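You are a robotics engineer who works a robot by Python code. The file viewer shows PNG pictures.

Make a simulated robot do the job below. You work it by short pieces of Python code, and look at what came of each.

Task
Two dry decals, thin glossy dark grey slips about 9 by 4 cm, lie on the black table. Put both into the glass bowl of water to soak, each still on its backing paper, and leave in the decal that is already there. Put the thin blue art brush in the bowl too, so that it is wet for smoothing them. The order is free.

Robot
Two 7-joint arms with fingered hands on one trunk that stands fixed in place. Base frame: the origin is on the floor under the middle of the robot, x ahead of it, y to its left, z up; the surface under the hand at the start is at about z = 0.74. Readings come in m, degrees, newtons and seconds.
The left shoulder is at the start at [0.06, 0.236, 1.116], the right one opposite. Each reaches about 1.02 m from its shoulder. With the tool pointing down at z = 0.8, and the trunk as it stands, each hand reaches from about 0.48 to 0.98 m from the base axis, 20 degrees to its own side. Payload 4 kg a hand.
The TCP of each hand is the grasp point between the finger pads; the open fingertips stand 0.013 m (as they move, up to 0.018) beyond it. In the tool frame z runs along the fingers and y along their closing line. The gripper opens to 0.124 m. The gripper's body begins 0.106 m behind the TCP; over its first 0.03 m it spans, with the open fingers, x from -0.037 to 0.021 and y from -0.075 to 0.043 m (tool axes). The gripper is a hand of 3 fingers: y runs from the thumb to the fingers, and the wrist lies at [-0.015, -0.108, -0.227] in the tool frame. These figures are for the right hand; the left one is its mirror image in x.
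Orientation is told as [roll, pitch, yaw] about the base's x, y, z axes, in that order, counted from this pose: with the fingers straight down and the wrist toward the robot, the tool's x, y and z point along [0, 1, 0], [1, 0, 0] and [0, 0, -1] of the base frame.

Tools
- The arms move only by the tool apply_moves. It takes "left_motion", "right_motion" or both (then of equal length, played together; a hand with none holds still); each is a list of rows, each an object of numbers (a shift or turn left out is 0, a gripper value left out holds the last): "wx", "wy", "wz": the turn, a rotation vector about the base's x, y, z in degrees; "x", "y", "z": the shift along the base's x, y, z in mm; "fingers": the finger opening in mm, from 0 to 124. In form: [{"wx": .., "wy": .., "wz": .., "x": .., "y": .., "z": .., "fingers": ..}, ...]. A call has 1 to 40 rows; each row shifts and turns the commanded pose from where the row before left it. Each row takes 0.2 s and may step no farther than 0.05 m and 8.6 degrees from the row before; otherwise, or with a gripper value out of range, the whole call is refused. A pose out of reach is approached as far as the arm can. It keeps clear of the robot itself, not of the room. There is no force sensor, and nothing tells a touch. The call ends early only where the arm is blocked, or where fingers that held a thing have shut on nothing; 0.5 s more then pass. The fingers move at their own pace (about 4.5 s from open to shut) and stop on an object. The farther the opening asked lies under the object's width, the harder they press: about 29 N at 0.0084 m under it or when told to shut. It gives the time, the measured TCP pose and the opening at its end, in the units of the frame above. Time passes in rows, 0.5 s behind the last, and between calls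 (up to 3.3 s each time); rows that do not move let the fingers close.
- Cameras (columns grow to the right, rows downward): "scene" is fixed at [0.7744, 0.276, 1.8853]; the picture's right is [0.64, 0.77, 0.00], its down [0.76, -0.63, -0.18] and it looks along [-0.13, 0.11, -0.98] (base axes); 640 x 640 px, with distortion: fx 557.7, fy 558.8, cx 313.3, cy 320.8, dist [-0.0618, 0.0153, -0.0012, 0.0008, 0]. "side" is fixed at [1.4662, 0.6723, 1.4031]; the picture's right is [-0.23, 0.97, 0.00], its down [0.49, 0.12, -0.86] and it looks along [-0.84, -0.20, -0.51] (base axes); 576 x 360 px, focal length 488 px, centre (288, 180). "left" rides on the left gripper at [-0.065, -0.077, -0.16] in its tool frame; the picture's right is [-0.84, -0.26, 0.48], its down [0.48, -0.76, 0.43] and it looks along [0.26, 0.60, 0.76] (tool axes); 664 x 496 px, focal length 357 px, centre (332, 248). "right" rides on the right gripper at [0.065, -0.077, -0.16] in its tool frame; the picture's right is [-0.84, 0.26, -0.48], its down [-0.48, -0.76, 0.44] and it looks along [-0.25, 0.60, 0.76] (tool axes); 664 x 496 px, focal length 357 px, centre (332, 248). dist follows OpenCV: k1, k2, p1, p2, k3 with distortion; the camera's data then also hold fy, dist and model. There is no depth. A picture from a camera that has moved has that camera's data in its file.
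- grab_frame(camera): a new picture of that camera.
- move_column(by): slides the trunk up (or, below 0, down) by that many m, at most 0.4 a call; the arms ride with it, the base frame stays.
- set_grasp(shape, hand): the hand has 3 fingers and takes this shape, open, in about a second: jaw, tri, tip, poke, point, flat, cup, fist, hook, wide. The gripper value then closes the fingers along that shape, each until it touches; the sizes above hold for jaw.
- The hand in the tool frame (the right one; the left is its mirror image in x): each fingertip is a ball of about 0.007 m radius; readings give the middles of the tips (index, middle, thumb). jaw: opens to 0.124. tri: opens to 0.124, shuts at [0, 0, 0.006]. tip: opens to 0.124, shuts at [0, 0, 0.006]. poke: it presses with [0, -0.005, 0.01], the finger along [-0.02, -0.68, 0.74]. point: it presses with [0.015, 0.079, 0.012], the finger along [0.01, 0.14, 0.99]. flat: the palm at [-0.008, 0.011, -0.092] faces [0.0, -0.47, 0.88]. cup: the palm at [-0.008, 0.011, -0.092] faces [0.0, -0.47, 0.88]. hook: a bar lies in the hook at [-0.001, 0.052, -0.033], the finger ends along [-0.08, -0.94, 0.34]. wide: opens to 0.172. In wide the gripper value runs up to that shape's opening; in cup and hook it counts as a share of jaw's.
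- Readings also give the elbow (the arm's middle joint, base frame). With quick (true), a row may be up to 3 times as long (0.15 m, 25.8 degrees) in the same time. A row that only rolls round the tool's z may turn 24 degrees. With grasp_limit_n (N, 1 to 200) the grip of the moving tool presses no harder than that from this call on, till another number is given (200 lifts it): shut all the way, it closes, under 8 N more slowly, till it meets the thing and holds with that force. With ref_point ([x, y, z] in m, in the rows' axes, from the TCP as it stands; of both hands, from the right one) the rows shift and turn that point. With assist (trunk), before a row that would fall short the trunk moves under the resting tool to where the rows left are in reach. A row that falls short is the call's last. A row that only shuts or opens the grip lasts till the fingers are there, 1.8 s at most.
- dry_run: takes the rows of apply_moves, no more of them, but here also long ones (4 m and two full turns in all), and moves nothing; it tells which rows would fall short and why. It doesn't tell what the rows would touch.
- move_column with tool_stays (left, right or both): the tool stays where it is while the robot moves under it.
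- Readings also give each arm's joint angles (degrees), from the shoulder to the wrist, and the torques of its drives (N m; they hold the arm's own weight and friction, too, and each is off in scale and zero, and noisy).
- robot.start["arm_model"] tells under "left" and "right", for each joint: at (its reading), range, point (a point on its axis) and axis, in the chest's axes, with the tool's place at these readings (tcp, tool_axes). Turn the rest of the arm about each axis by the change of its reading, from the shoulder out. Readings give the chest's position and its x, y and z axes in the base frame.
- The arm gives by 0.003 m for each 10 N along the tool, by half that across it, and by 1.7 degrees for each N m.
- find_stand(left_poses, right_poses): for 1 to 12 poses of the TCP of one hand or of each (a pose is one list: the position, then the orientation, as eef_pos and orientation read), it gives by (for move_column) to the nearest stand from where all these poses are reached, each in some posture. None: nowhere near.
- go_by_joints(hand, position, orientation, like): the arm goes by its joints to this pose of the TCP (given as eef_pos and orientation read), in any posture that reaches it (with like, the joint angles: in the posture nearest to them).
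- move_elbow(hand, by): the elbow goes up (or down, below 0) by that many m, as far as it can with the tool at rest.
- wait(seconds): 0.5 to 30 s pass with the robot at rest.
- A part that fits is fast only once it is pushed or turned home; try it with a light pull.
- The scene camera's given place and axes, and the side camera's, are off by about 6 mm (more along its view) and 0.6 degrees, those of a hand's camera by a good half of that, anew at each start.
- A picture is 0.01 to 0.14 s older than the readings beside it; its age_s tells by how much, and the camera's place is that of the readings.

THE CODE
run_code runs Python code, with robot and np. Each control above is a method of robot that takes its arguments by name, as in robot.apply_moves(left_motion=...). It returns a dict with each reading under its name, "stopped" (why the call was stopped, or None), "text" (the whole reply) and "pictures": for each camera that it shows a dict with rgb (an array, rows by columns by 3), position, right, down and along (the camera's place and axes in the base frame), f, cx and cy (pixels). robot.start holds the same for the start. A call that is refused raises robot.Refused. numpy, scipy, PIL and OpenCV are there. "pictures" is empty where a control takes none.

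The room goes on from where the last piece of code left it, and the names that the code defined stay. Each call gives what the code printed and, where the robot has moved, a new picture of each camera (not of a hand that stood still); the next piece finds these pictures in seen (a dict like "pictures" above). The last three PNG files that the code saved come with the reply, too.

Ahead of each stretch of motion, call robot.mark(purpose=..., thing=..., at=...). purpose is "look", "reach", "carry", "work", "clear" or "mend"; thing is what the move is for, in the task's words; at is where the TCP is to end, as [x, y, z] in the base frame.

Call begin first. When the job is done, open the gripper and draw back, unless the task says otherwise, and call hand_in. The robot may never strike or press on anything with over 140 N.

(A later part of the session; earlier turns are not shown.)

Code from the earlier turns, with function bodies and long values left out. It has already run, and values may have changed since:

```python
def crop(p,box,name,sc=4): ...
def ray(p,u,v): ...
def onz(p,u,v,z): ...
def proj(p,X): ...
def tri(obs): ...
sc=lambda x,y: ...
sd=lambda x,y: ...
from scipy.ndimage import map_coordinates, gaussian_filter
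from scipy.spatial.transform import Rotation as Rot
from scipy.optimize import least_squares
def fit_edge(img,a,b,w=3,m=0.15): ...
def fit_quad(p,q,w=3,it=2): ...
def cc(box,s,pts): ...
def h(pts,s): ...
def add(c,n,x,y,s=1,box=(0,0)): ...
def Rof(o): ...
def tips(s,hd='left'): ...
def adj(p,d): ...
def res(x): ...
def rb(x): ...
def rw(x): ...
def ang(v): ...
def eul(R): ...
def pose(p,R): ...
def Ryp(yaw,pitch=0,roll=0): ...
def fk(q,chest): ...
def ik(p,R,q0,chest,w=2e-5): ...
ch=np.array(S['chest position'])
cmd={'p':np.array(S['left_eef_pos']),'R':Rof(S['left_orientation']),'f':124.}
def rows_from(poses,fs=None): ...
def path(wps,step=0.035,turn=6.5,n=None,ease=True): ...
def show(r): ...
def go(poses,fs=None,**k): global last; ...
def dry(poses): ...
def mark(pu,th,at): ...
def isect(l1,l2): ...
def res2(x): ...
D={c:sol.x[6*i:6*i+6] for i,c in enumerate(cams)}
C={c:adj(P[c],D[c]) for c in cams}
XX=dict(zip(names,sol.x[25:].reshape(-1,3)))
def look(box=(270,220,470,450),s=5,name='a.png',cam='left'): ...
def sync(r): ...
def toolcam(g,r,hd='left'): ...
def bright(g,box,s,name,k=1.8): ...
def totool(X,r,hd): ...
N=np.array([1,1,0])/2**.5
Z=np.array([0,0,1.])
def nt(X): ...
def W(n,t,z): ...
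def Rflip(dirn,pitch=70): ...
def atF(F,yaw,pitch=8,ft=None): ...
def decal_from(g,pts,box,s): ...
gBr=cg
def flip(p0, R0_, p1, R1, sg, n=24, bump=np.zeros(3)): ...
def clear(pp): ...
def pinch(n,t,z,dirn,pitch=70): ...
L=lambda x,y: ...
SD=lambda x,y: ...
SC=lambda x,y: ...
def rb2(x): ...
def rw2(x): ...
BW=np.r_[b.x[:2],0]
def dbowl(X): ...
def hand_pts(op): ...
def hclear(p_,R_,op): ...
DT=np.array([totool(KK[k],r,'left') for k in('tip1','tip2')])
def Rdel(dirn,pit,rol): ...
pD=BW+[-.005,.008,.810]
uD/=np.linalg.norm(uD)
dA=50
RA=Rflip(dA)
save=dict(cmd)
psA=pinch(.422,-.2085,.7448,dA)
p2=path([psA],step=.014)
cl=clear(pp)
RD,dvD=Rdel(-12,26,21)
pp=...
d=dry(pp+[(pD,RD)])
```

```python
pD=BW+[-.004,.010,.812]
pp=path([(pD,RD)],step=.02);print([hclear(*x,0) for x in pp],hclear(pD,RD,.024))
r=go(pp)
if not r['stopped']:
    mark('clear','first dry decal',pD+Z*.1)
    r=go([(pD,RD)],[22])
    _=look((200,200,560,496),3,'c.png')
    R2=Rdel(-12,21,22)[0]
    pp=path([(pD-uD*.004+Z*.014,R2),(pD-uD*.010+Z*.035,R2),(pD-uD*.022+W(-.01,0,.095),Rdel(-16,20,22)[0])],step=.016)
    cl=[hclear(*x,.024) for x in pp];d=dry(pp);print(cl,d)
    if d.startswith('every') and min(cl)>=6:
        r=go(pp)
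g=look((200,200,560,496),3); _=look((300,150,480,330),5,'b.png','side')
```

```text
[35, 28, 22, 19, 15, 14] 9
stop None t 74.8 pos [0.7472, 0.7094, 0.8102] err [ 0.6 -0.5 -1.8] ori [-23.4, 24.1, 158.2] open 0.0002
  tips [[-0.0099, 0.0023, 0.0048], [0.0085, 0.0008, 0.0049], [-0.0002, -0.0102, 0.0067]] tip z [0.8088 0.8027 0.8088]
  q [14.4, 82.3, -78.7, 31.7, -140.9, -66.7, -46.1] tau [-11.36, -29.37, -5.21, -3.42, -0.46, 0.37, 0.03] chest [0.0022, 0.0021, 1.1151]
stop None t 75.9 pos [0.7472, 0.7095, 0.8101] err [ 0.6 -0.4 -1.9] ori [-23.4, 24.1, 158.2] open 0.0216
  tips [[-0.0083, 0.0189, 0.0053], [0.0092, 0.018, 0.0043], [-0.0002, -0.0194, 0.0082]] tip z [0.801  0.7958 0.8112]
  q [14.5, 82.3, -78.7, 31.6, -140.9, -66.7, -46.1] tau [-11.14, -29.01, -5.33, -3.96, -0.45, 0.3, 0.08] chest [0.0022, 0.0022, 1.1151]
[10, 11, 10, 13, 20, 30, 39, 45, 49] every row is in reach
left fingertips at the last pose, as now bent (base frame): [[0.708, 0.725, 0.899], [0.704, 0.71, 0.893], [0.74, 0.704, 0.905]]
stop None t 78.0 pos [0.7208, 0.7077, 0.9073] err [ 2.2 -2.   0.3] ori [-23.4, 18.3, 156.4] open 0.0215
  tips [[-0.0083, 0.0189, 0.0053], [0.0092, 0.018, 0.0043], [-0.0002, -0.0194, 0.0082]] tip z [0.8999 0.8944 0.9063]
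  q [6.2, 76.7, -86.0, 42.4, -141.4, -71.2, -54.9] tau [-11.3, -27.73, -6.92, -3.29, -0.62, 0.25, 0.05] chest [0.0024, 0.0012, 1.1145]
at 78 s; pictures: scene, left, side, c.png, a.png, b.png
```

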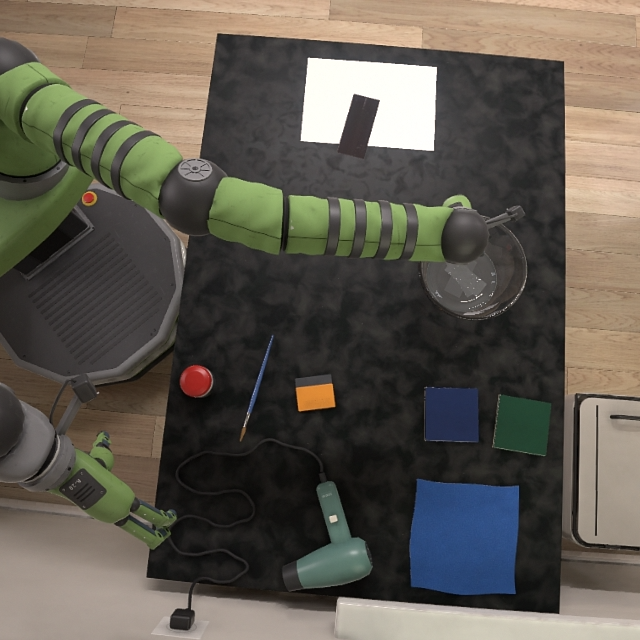

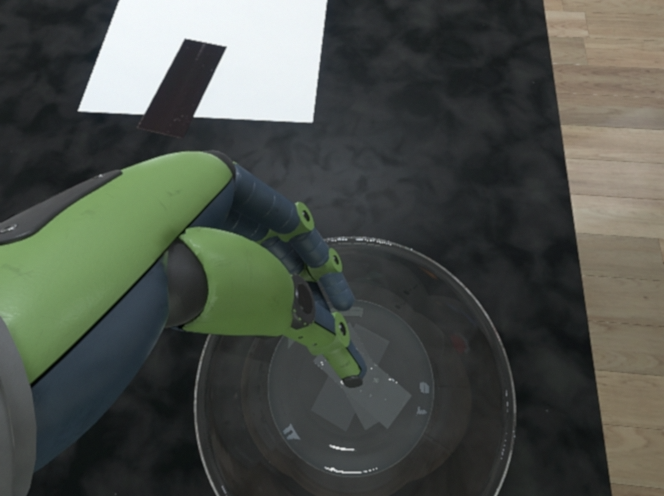

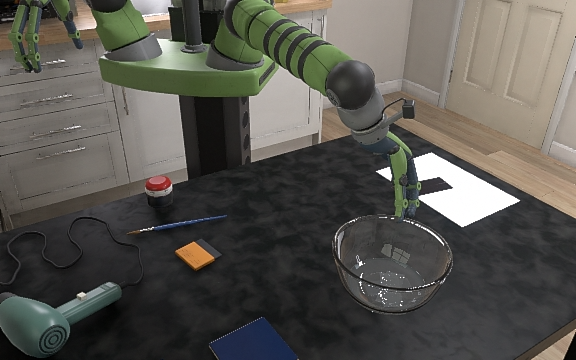

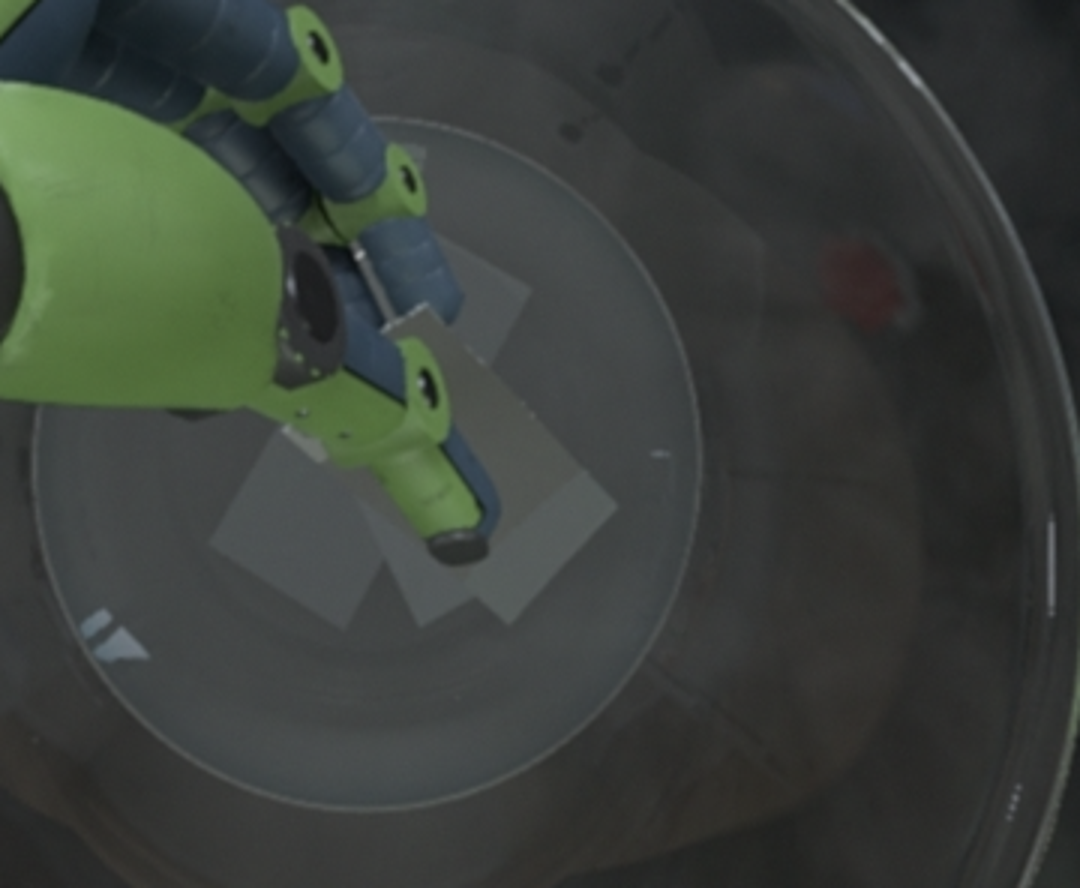

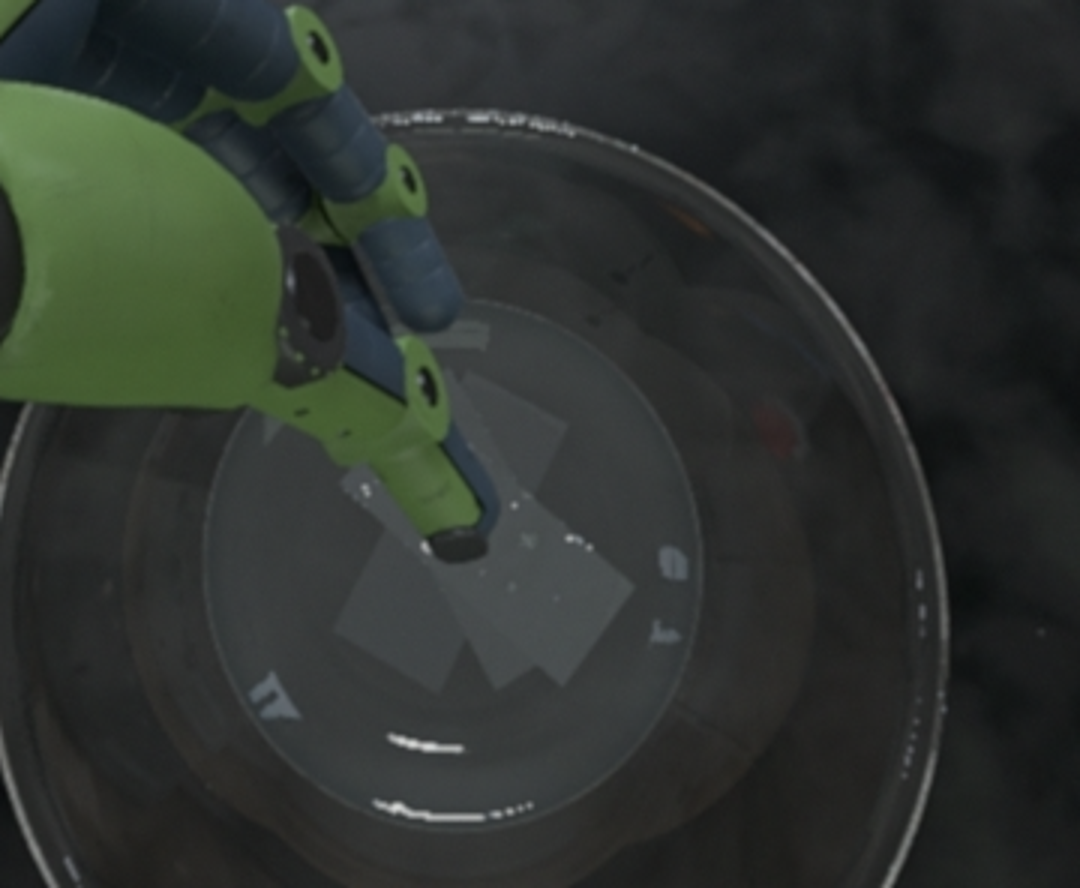

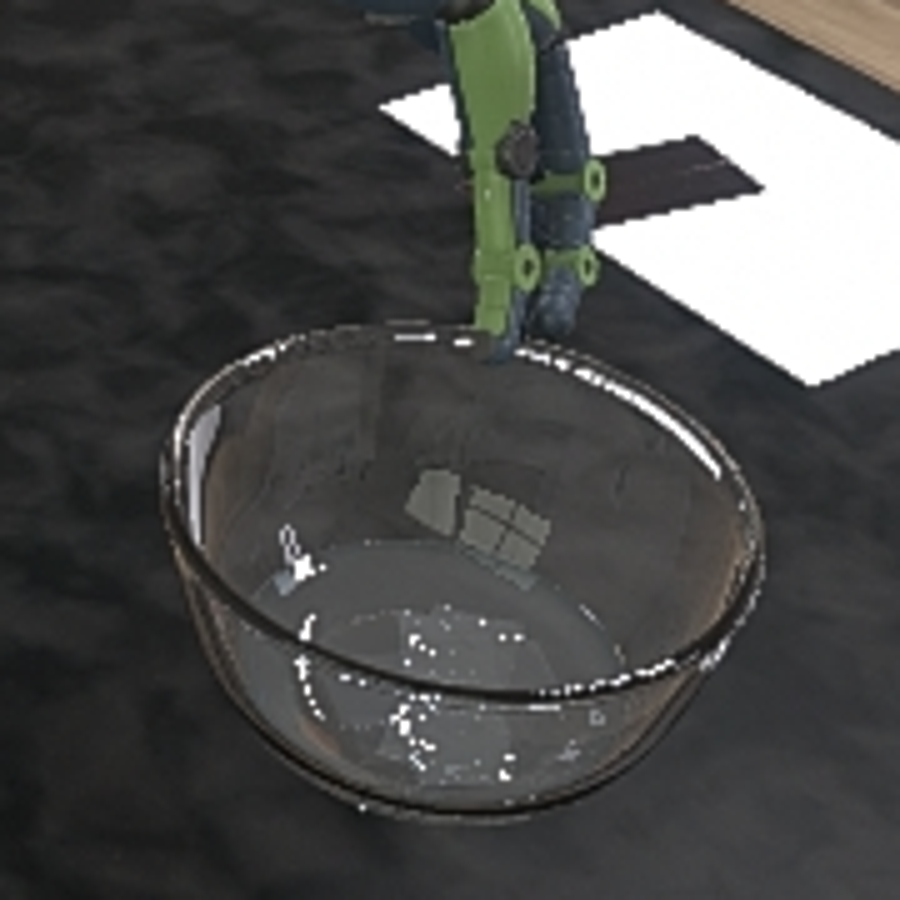

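```python
e0=tri([(gBr,270.5,163),(C['scene'],*cc((220,310),5,[(265,124)])[0]),(C['side'],*cc((110,190),6,[(703,153)])[0])])[0]
f0,e=tri([(gBr,*cc((250,0),3,[(733,142)])[0]),(C['scene'],*cc((220,310),5,[(143,513)])[0]),(C['side'],*cc((110,190),6,[(266,232)])[0])]);print(e0,f0,e)
uBr=(f0-e0)/np.linalg.norm(f0-e0); print(ang(uBr),np.linalg.norm(f0-e0),np.linalg.norm(XX['btip']-e0))
im=gBr['rgb'].astype(float); bl=im[...,2]-im[...,0]
for s in np.arange(.02,.17,.02):
    X=e0+uBr*s; v=np.cross(uBr,X-gBr['position']);v/=np.linalg.norm(v); ds=np.arange(-.012,.012,.0002)
    uv=np.array([proj(gBr,X+v*d) for d in ds]); val=map_coordinates(bl,[uv[:,1],uv[:,0]],order=1); m=ds[val>18]
    print(round(s,2),round(1000*(m.max()-m.min()),1),round(1000*m.mean(),1))
yb=ang(uBr)+90; RB=Ryp(yb,6.5); GP=np.array([0,0,.0065]); sG=.11
G=e0+uBr*sG; pG=G-RB@GP; pG[2]=.7545
print(G,pG)
def place(head,tilt=34,rt=.053,zt_=.748,Tt=None):
    R_=Rot.from_euler('z',head-ang(uBr),degrees=True).as_matrix()@RB
    hv=np.array([np.cos(np.radians(head)),np.sin(np.radians(head)),0])
    R_=Rot.from_rotvec(np.cross(Z,hv)*np.radians(tilt)).as_matrix()@R_
    if Tt is None: Tt=RB.T@(e0+uBr*.227-pG)
    return BW+hv*rt+Z*zt_-R_@Tt,R_
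fl,tw=flip(cmd['p'],cmd['R'],pG+Z*.05,RB,-1,19,Z*.02);print(tw)
pp=fl+[(pG+Z*z,RB) for z in(.03,.018)]
print([hclear(*x,.03) for x in pp[:8]],clear(pp)[-6:]);print(dry(pp))
for head in(-60,-90,-110,-125):
    pl=place(head,36);print(head,pl[0],hclear(*pl,.01),hclear(*pl,.026),dry(pp+[(pG,RB),(pG+Z*.1,RB),(pl[0]+Z*.13,pl[1]),pl])[:200])
```

```text
[0.5878 0.3222 0.7427] [0.6797 0.1839 0.7469] [0.0006, 0.001, 0.0008]
-56.40235455645953 0.16611075894617208 0.22688782390758422
0.02 5.4 -0.1
0.04 6.8 -0.2
0.06 7.4 -0.1
0.08 8.2 -0.1
0.1 8.8 0.0
0.12 9.6 0.0
0.14 10.2 0.1
0.16 8.4 0.0
[0.6487 0.2306 0.7455] [0.6493 0.231  0.7545]
-233.72668280154505
[39, 27, 17, 20, 29, 45, 66, 83] [(68, 129), (61, 100), (54, 73), (47, 49), (27, 49), (15, 49)]
every row is in reach
left fingertips at the last pose, as now bent (base frame): [[0.67, 0.234, 0.765], [0.661, 0.248, 0.764], [0.635, 0.22, 0.766]]
-60 [0.7322 0.7332 0.8217] 26 22 every row is in reach
left fingertips at the last pose, as now bent (base frame): [[0.75, 0.74, 0.81], [0.744, 0.751, 0.82], [0.715, 0.726, 0.816]]
-90 [0.7513 0.7379 0.8217] 26 22 every row is in reach
left fingertips at the last pose, as now bent (base frame): [[0.771, 0.735, 0.81], [0.771, 0.749, 0.82], [0.734, 0.741, 0.816]]
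-110 [0.7643 0.7354 0.8217] 26 22 every row is in reach
left fingertips at the last pose, as now bent (base frame): [[0.782, 0.727, 0.81], [0.787, 0.74, 0.82], [0.749, 0.745, 0.816]]
-125 [0.773  0.7306 0.8217] 26 22 every row is in reach
left fingertips at the last pose, as now bent (base frame): [[0.788, 0.719, 0.81], [0.796, 0.73, 0.82], [0.761, 0.745, 0.816]]
at 78 s; pictures: scene, side
```

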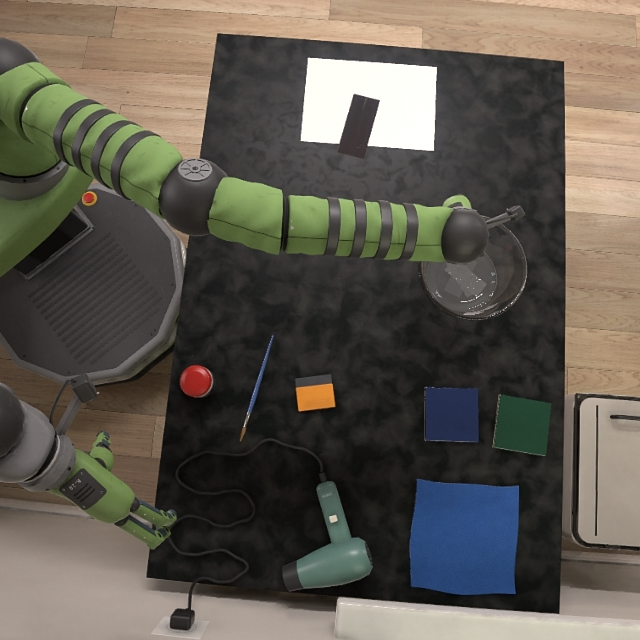

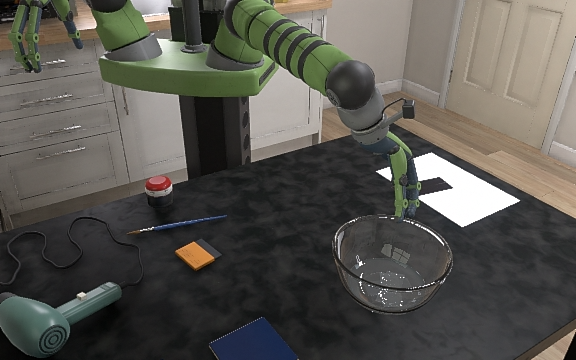

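```python
tp=[(432,195),(445,150),(480,122),(525,113),(575,125),(605,155),(613,190),(595,232),(555,256),(510,262),(465,248),(440,222)]
ts=[(181,381),(196,365),(213,381),(197,397)]
def rt_(x): return [np.linalg.norm(onz(c,*u,x[2])[:2]-x[:2])-x[3] for c,pts in((C['scene'],ts),(gBr,tp)) for u in pts]
tm=least_squares(rt_,[.57,.147,.79,.03]).x;print(tm,nt(tm[:3]))
def tclear(p_,R_,op):
    Pn,Rn=hand_pts(op);K=p_+Pn@R_.T
    return round(1000*(np.hypot(np.maximum(np.linalg.norm(K[:,:2]-tm[:2],axis=1)-tm[3]-.001,0),np.maximum(K[:,2]-.803,0))-Rn).min())
RB=Ryp(yb+180,6.5)
for sG in(.11,.10,.09,.08):
    G=e0+uBr*sG; pG=G-RB@GP; pG[2]=.7545; print(sG,tclear(pG,RB,.026),tclear(pG+Z*.015,RB,.026))
sG=.09;G=e0+uBr*sG; pG=G-RB@GP; pG[2]=.7545
pp=path([(W(.88,-.09,.905),Ryp(172,14,-14)),(pG+W(.04,.035,.07),RB),(pG+Z*.02,RB)],step=.038)
print(len(pp),[hclear(*x,.026) for x in pp[:8]],[tclear(*x,.026) for x in pp[-6:]]);print(dry(pp))
for head in(-110,-120,-130,-140):
    pl=place(head,36);q,e=ik(*pl,np.array(last['left_joint angles']),ch);print(head,pl[0],q.round(),hclear(*pl,.01),hclear(*pl,.026),dry(pp+[(pG,RB),(pG+Z*.1,RB),(pl[0]+Z*.13,pl[1]),pl])[:200])
```

```text
[0.5712 0.1468 0.7901 0.0318] [ 0.5077 -0.3001  0.7901]
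0.11 9 9
0.1 14 14
0.09 19 19
0.08 26 26
16 [47, 43, 38, 39, 52, 75, 100, 129] [157, 120, 85, 51, 28, 19]
every row is in reach
left fingertips at the last pose, as now bent (base frame): [[0.619, 0.244, 0.767], [0.629, 0.23, 0.767], [0.654, 0.258, 0.768]]
-110 [0.7685 0.7511 0.8334] [  21.   89.  -93.   12. -151.  -73.  -33.] 20 18 left hand would fall short: row 19, 20 (row 19: the arm is stretched; short by 0.144 m and 18.0 degrees; no clear posture reaches the last pose from here; it does with the tool turned by [13.0, -25.0,
-120 [0.7771 0.7472 0.8334] [  21.   89.  -94.   12. -150.  -69.  -40.] 20 18 left hand would fall short: row 19, 20 (row 19: the arm is stretched; short by 0.072 m and 10.0 degrees; no clear posture reaches the last pose from here; it does with the tool turned by [9.0, -27.0, 
-130 [0.7849 0.7419 0.8334] [  21.   89.  -93.   13. -149.  -64.  -48.] 20 18 every row is in reach
left fingertips at the last pose, as now bent (base frame): [[0.779, 0.761, 0.832], [0.771, 0.751, 0.822], [0.803, 0.732, 0.828]]
-140 [0.7917 0.7353 0.8334] [  10.   88.  -89.   36. -146.  -46.  -65.] 20 18 every row is in reach
left fingertips at the last pose, as now bent (base frame): [[0.79, 0.755, 0.832], [0.779, 0.746, 0.822], [0.808, 0.722, 0.828]]
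at 78 s; pictures: scene, side
```

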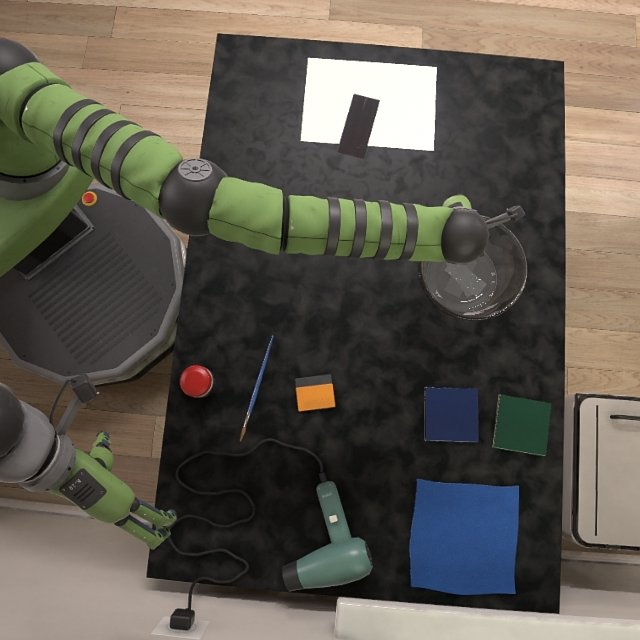

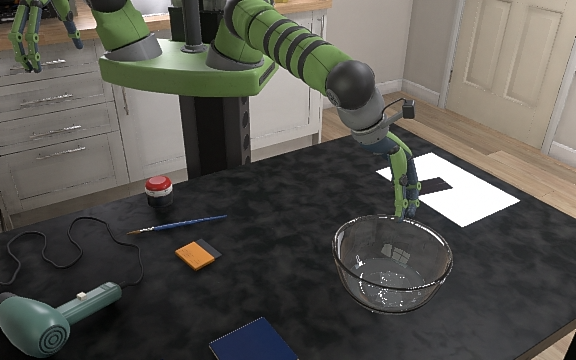

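```python
sG=.097;G=e0+uBr*sG; pG=G-RB@GP; pG[2]=.7545
pp=path([(W(.88,-.09,.905),Ryp(172,14,-14)),(pG+W(.04,.035,.07),RB),(pG+W(.003,.002,.02),RB)],step=.036)
mark('reach','thin blue art brush',pG)
r=go(pp,27)
g=look((200,180,664,496),2.5); _=look((400,195,550,335),6,'b.png','scene')
```

```text
stop None t 82.3 pos [0.6422, 0.244, 0.7731] err [ 0.6 -0.5 -1.4] ori [-0.2, 6.5, -146.6] open 0.0259
  tips [[-0.008, 0.0201, 0.0049], [0.0087, 0.0203, 0.0047], [-0.0002, -0.0217, 0.0075]] tip z [0.766  0.7661 0.7681]
  q [-27.1, 86.5, -72.2, 72.8, -117.5, -91.2, -3.5] tau [-10.17, -25.23, -7.25, -3.34, -0.16, -0.58, 0.08] chest [0.0024, 0.0005, 1.115]
at 82 s; pictures: scene, left, side, a.png, b.png
```

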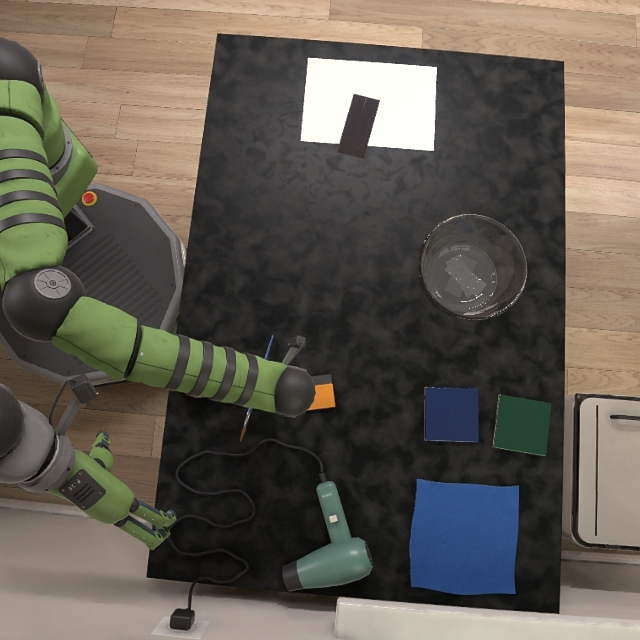

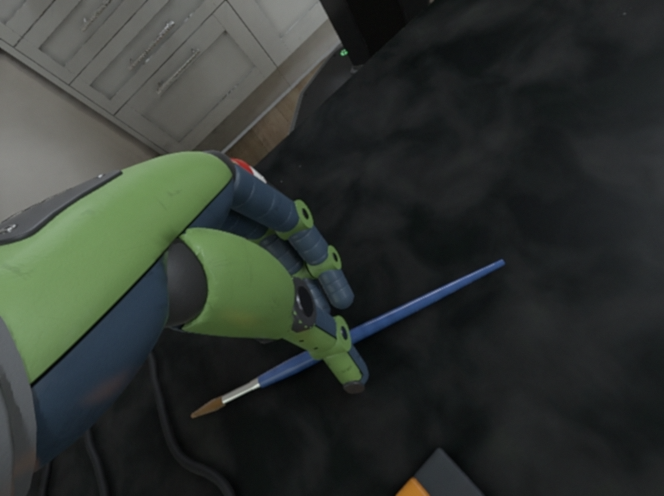

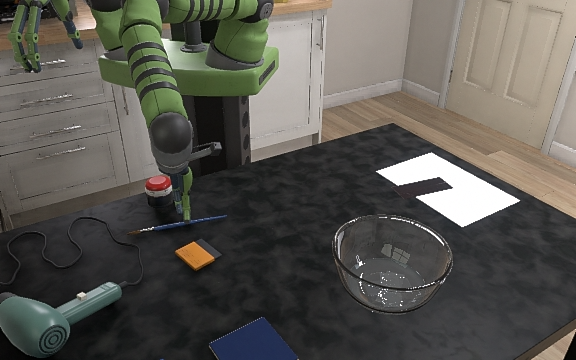

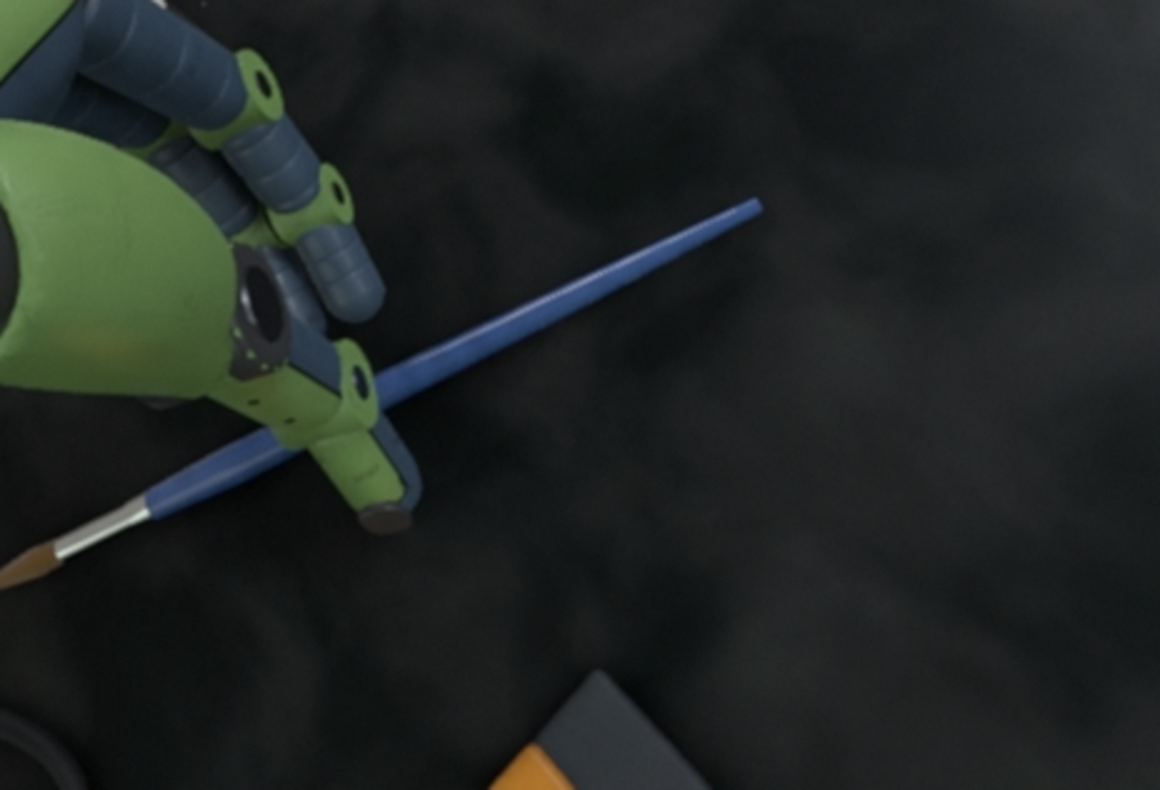

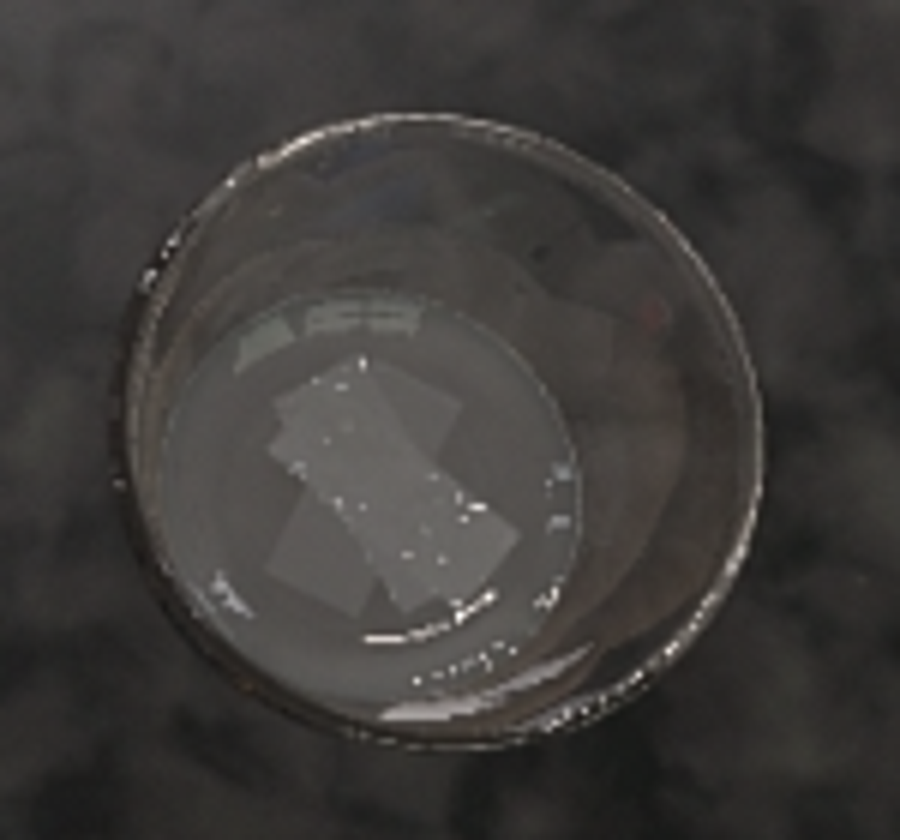

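```python
cg=adj(g,D['left'])
e1=onz(cg,*cc((200,180),2.5,[(760,205)])[0],e0[2]);f1=onz(cg,*cc((200,180),2.5,[(148,506)])[0],f0[2]);print(e1-e0,f1-f0)
dG=((e1-e0)+(f1-f0))/4
pG2=pG+dG;pG2[2]=.7546
r=go([(pG2+Z*z,RB) for z in(.011,.004,.001,0)],[27,25,22,20])
if min(tips(r)[:,2])<.7485:
    r=go([(pG2-Z*.0003,RB)]*4,0,grasp_limit_n=10)
g=look((160,180,664,496),2.5)
```

```text
[0.0002 0.0001 0.    ] [0.0006 0.0004 0.    ]
stop None t 83.5 pos [0.6412, 0.2416, 0.7554] err [0.1 0.5 0.8] ori [-0.2, 6.5, -146.6] open 0.0186
  tips [[-0.008, 0.0162, 0.0045], [0.0088, 0.0166, 0.0049], [0.0007, -0.0159, 0.0076]] tip z [0.7491 0.7486 0.7496]
  q [-26.4, 87.9, -71.2, 71.9, -116.8, -90.0, -3.2] tau [-10.8, -24.71, -6.88, -3.23, -0.01, -0.47, 0.13] chest [0.0024, 0.0005, 1.115]
at 84 s; pictures: scene, left, side, a.png
```

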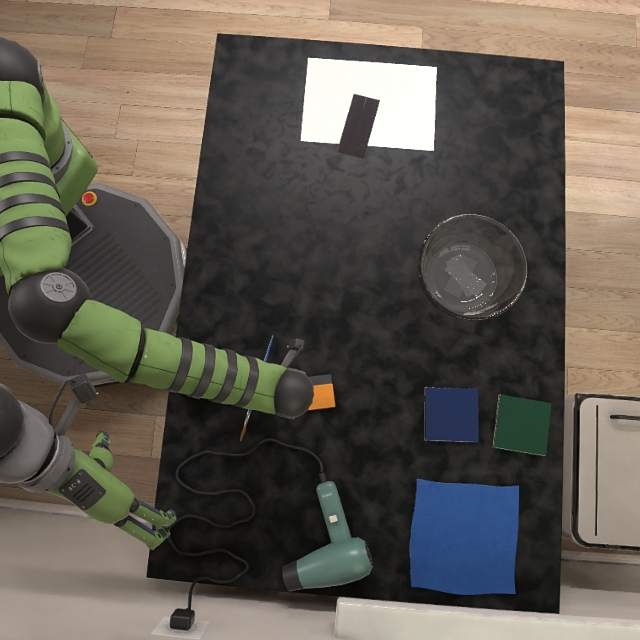

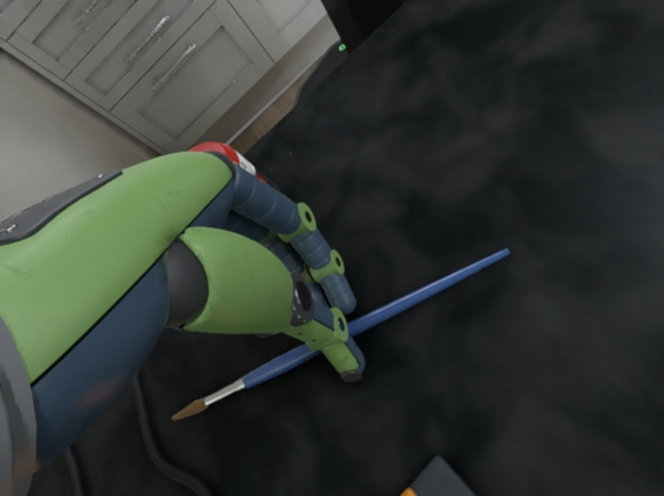

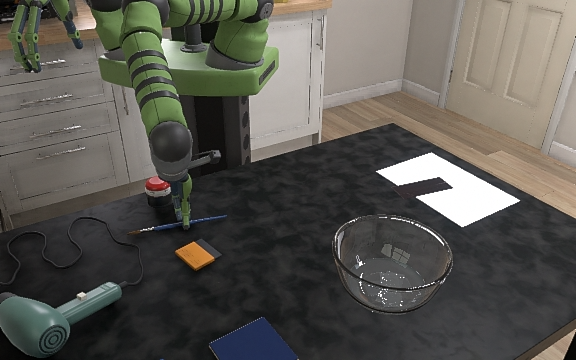

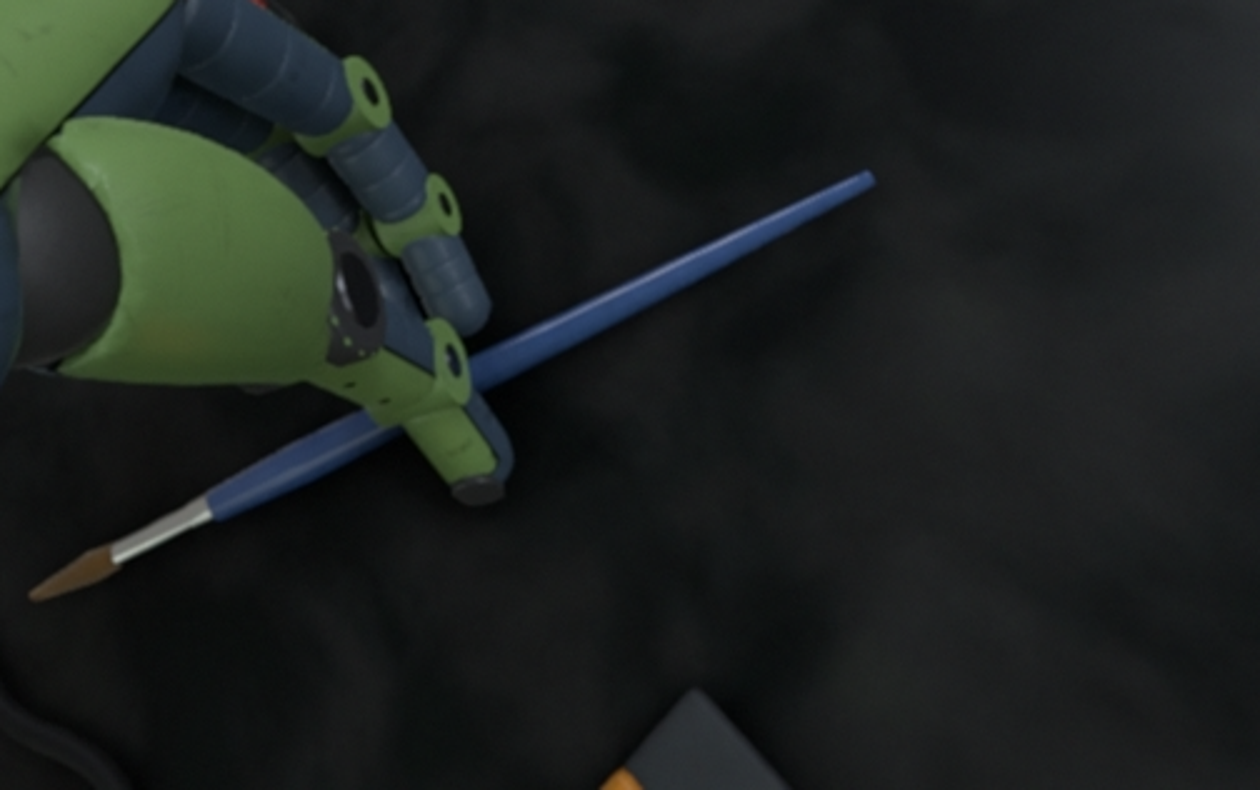

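```python
pG3=pG2-Z*.0022;RB2=Ryp(yb+180,6)
r=go([(pG3+Z*.0004,RB2),(pG3,RB2),(pG3,RB2),(pG3,RB2),(pG3,RB2),(pG3,RB2)],[None,None,0,0,0,0],grasp_limit_n=10)
g=look((160,180,664,496),2.5)
```

```text
stop None t 85.8 pos [0.6429, 0.2407, 0.7544] err [ 1.8 -0.4  2. ] ori [-0.2, 6.1, -146.7] open 0.0034
  tips [[-0.0074, 0.0058, 0.0057], [0.0088, 0.0059, 0.0053], [0.0, -0.0107, 0.0083]] tip z [0.7481 0.7485 0.7473]
  q [-25.9, 88.0, -71.0, 71.3, -116.9, -90.4, -3.0] tau [-9.7, -23.12, -6.1, -2.19, -0.1, -0.25, 0.12] chest [0.0022, 0.0004, 1.1151]
at 86 s; pictures: scene, left, side, a.png
```

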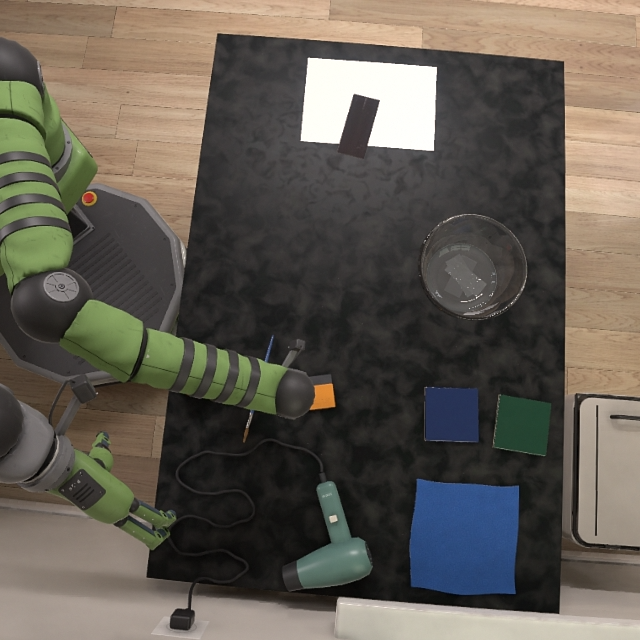

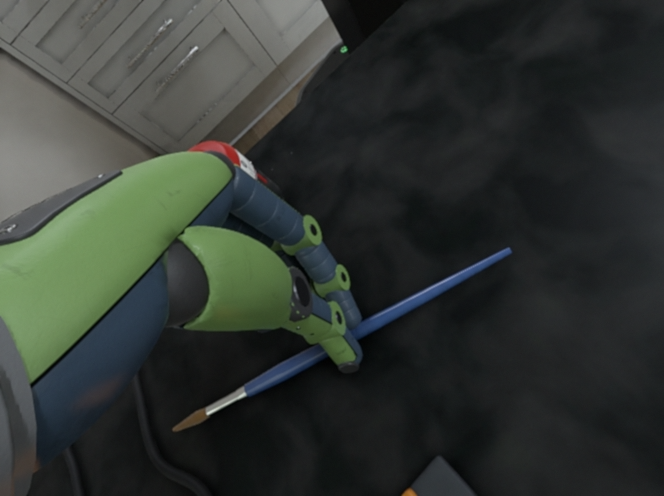

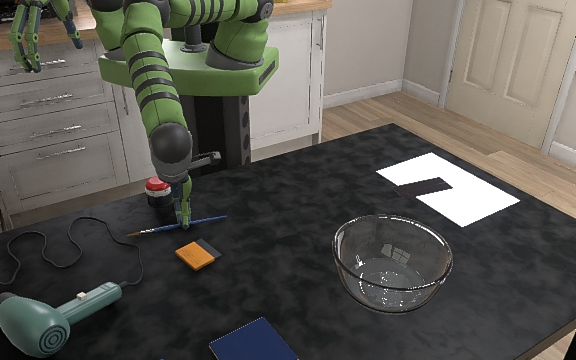

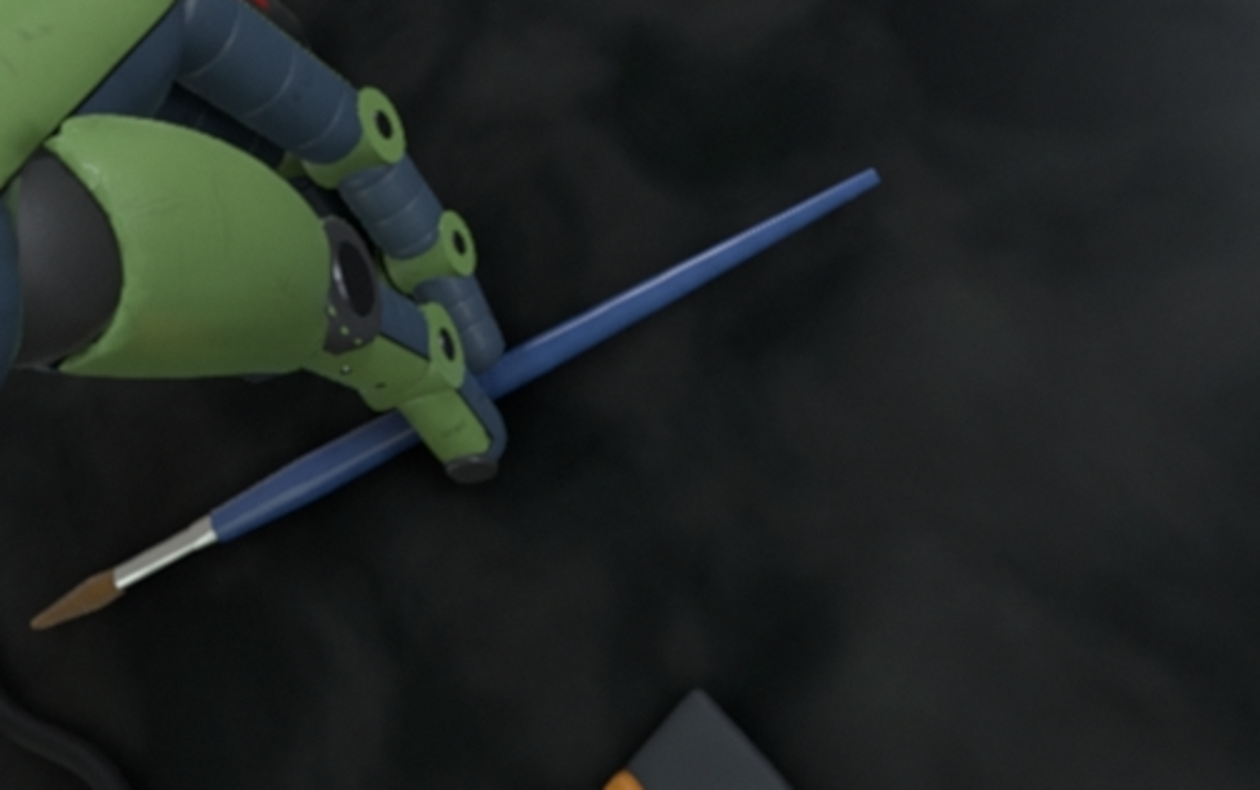

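```python
mark('carry','thin blue art brush',place(-137,36)[0])
r=go([(pG3+Z*z+N*n_,RB2) for z,n_ in((.004,0),(.011,0),(.021,.002),(.033,.005))])
g=look((160,180,664,496),2.5); _=look((100,150,260,260),7,'b.png','side')
```

```text
stop stopped in row 4 (left hand): the held thing left the tool; the commanded pose is now the measured one t 87.2 pos [0.646, 0.2448, 0.785] err [ 1.4  0.2 -0.4] ori [-0.2, 6.1, -146.6] open 0.0
  tips [[-0.0085, 0.0041, 0.0045], [0.0085, 0.0031, 0.0053], [-0.0001, -0.0045, 0.0066]] tip z [0.7801 0.7794 0.7789]
  q [-26.8, 85.4, -72.0, 71.9, -118.6, -92.4, -2.8] tau [-10.61, -25.16, -7.23, -3.67, -0.07, -0.6, 0.13] chest [0.0024, 0.0005, 1.115]
clock: 87.2
left_eef_pos: [0.646, 0.2448, 0.785]
left_orientation: [-0.2, 6.1, -146.6]
left_opening: 0.0
left_shape: jaw
left_fingertips: [[-0.0085, 0.0041, 0.0045], [0.0085, 0.0031, 0.0053], [-0.0001, -0.0045, 0.0066]]
left_joint angles: [-26.8, 85.4, -72.0, 71.9, -118.6, -92.4, -2.8]
left_joint torques: [-10.61, -25.16, -7.23, -3.67, -0.07, -0.6, 0.13]
left_elbow: [0.4283, 0.1054, 1.1846]
right_eef_pos: [0.6809, 0.0406, 1.1298]
right_orientation: [0.0, 0.1, -0.1]
right_opening: 0.1235
right_shape: jaw
right_fingertips: [[0.0079, 0.0689, 0.0047], [-0.0094, 0.0688, 0.0049], [-0.0002, -0.0687, 0.0024]]
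right_joint angles: [-49.4, 39.0, -25.5, 84.5, -29.6, 38.8, 45.6]
right_joint torques: [-6.84, -17.69, 0.85, -9.16, -0.25, -0.45, -0.08]
right_elbow: [0.2545, -0.1465, 1.455]
left joints allow a turn about the tool's z of: [190.0, -350.0]
trunk travel left (down, up): [-0.479, 0.111]
chest position: [0.0024, 0.0005, 1.115]
chest axes: [[1.0, 0.0, -0.0027], [0.0, 1.0, -0.0003], [0.0027, 0.0003, 1.0]]
stopped in row 4 (left hand): the held thing left the tool; the commanded pose is now the measured one
at 87 s; pictures: scene, left, side, a.png, b.png
```

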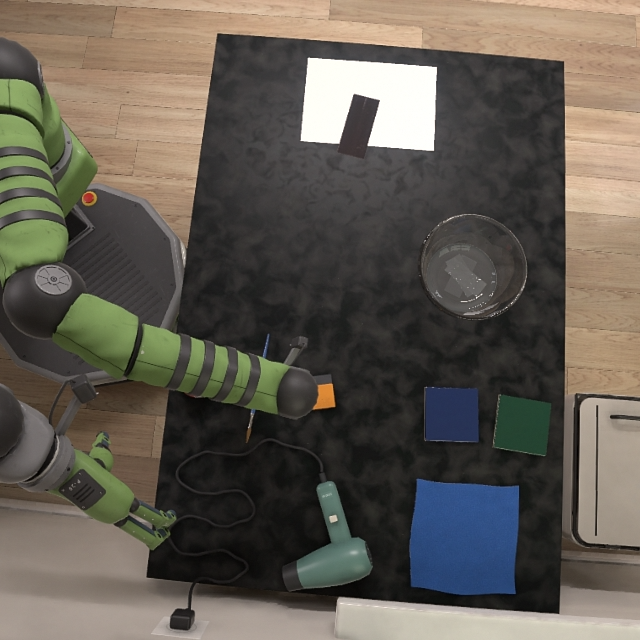

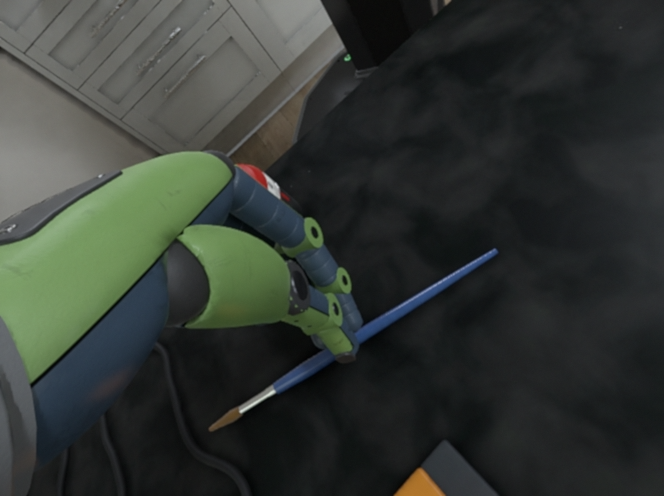

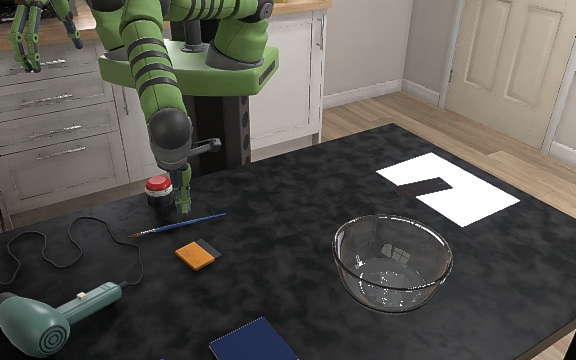

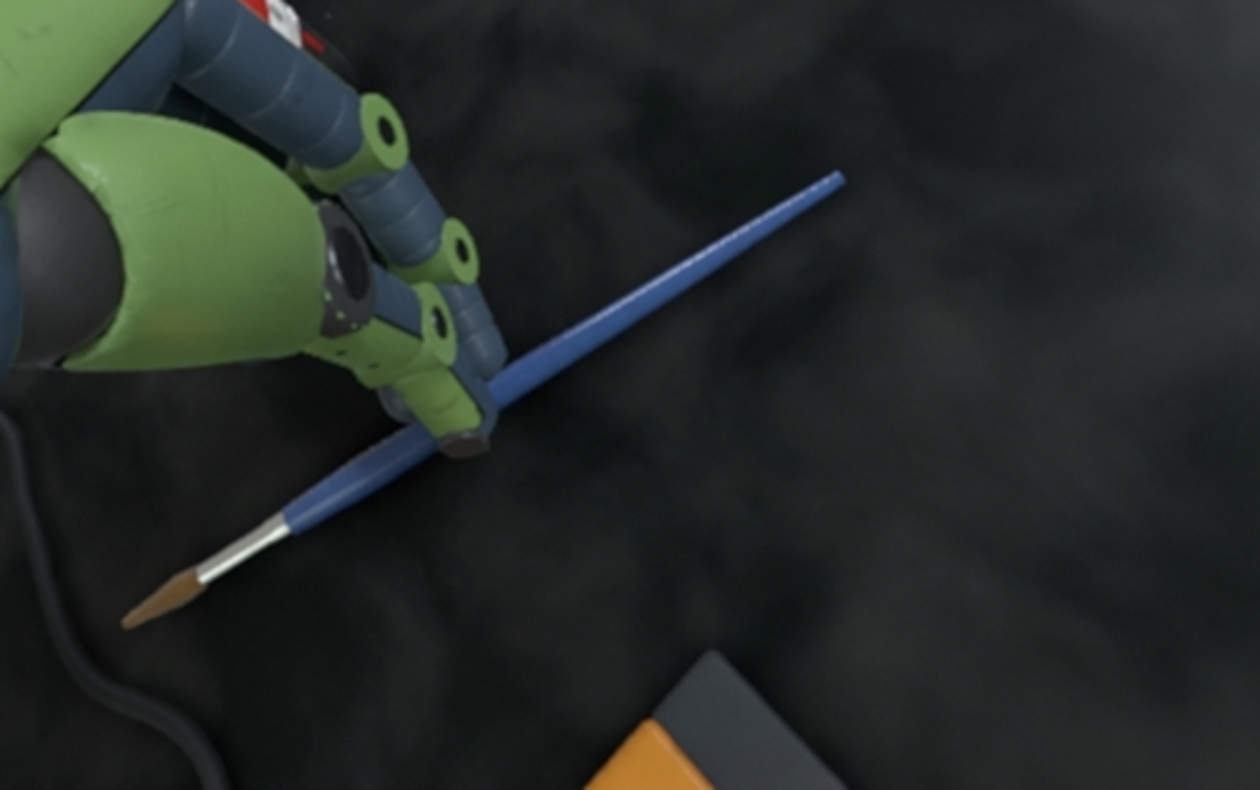

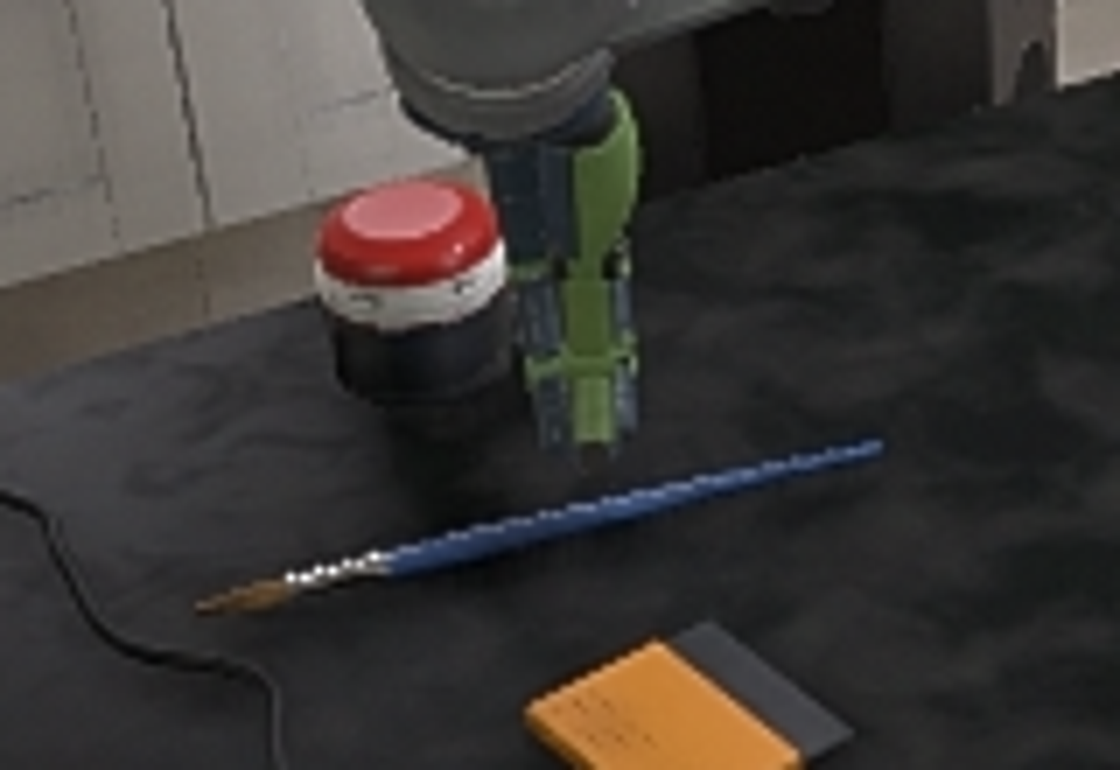

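```python
sync(r)
cg=adj(g,D['left']);L=lambda x,y:(cg,*cc((160,180),2.5,[(x,y)])[0]); SD=lambda x,y:(C['side'],*cc((100,150),7,[(x,y)])[0])
e1,a=tri([L(843,176),SD(884,444)]);f1,b_=tri([L(286,522),SD(385,563)]);t1,c_=tri([L(122,627),SD(192,608)]);print(e1,f1,t1,a,b_,c_)
e0=onz(*L(843,176),.7422);f0=onz(*L(286,522),.7458);uBr=(f0-e0)/np.linalg.norm(f0-e0);yb=ang(uBr)+90;print(e0,f0,yb,np.linalg.norm(f0-e0))
RB=Ryp(yb+180,8.5)
for sG in(.10,.11,.12,.13,.135,.14):
    G=e0+uBr*sG; pG=G-RB@GP; pG[2]=.754; print(sG,tclear(pG,RB,.02),tclear(pG,RB,.016),tclear(pG,RB,.01))
im=g['rgb'].astype(float); bl=im[...,2]-im[...,0]
for s in np.arange(.11,.17,.008):
    X=e0+uBr*s; v=np.cross(uBr,X-cg['position']);v/=np.linalg.norm(v); ds=np.arange(-.012,.012,.0001)
    uv=np.array([proj(cg,X+v*d) for d in ds]); val=map_coordinates(bl,[uv[:,1],uv[:,0]],order=1); m=ds[val>val.max()*.4]
    print(round(s,3),round(1000*(m.max()-m.min()),1),round(1000*m.mean(),1))
gr=robot.grab_frame(camera='right')['pictures']['right'];bright(gr,(0,250,250,496),4,'a.png',1.4)
```

```text
[0.5811 0.3179 0.7434] [0.6868 0.1896 0.7477] [0.7246 0.1442 0.7491] [0.0009, 0.0009] [0.0002, 0.0002] [0.0005, 0.0005]
[0.5811 0.317  0.7422] [0.6871 0.188  0.7458] 39.421705796645185 0.1669819133017374
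0.1 14 15 17
0.11 12 13 15
0.12 12 13 15
0.13 13 14 16
0.135 14 15 17
0.14 16 17 19
0.11 6.6 6.3
0.118 1.8 3.3
0.126 9.3 0.6
0.134 9.5 0.7
0.142 9.6 0.7
0.15 9.1 0.5
0.158 8.5 0.5
0.166 7.7 0.5
at 87 s; pictures: a.png
```

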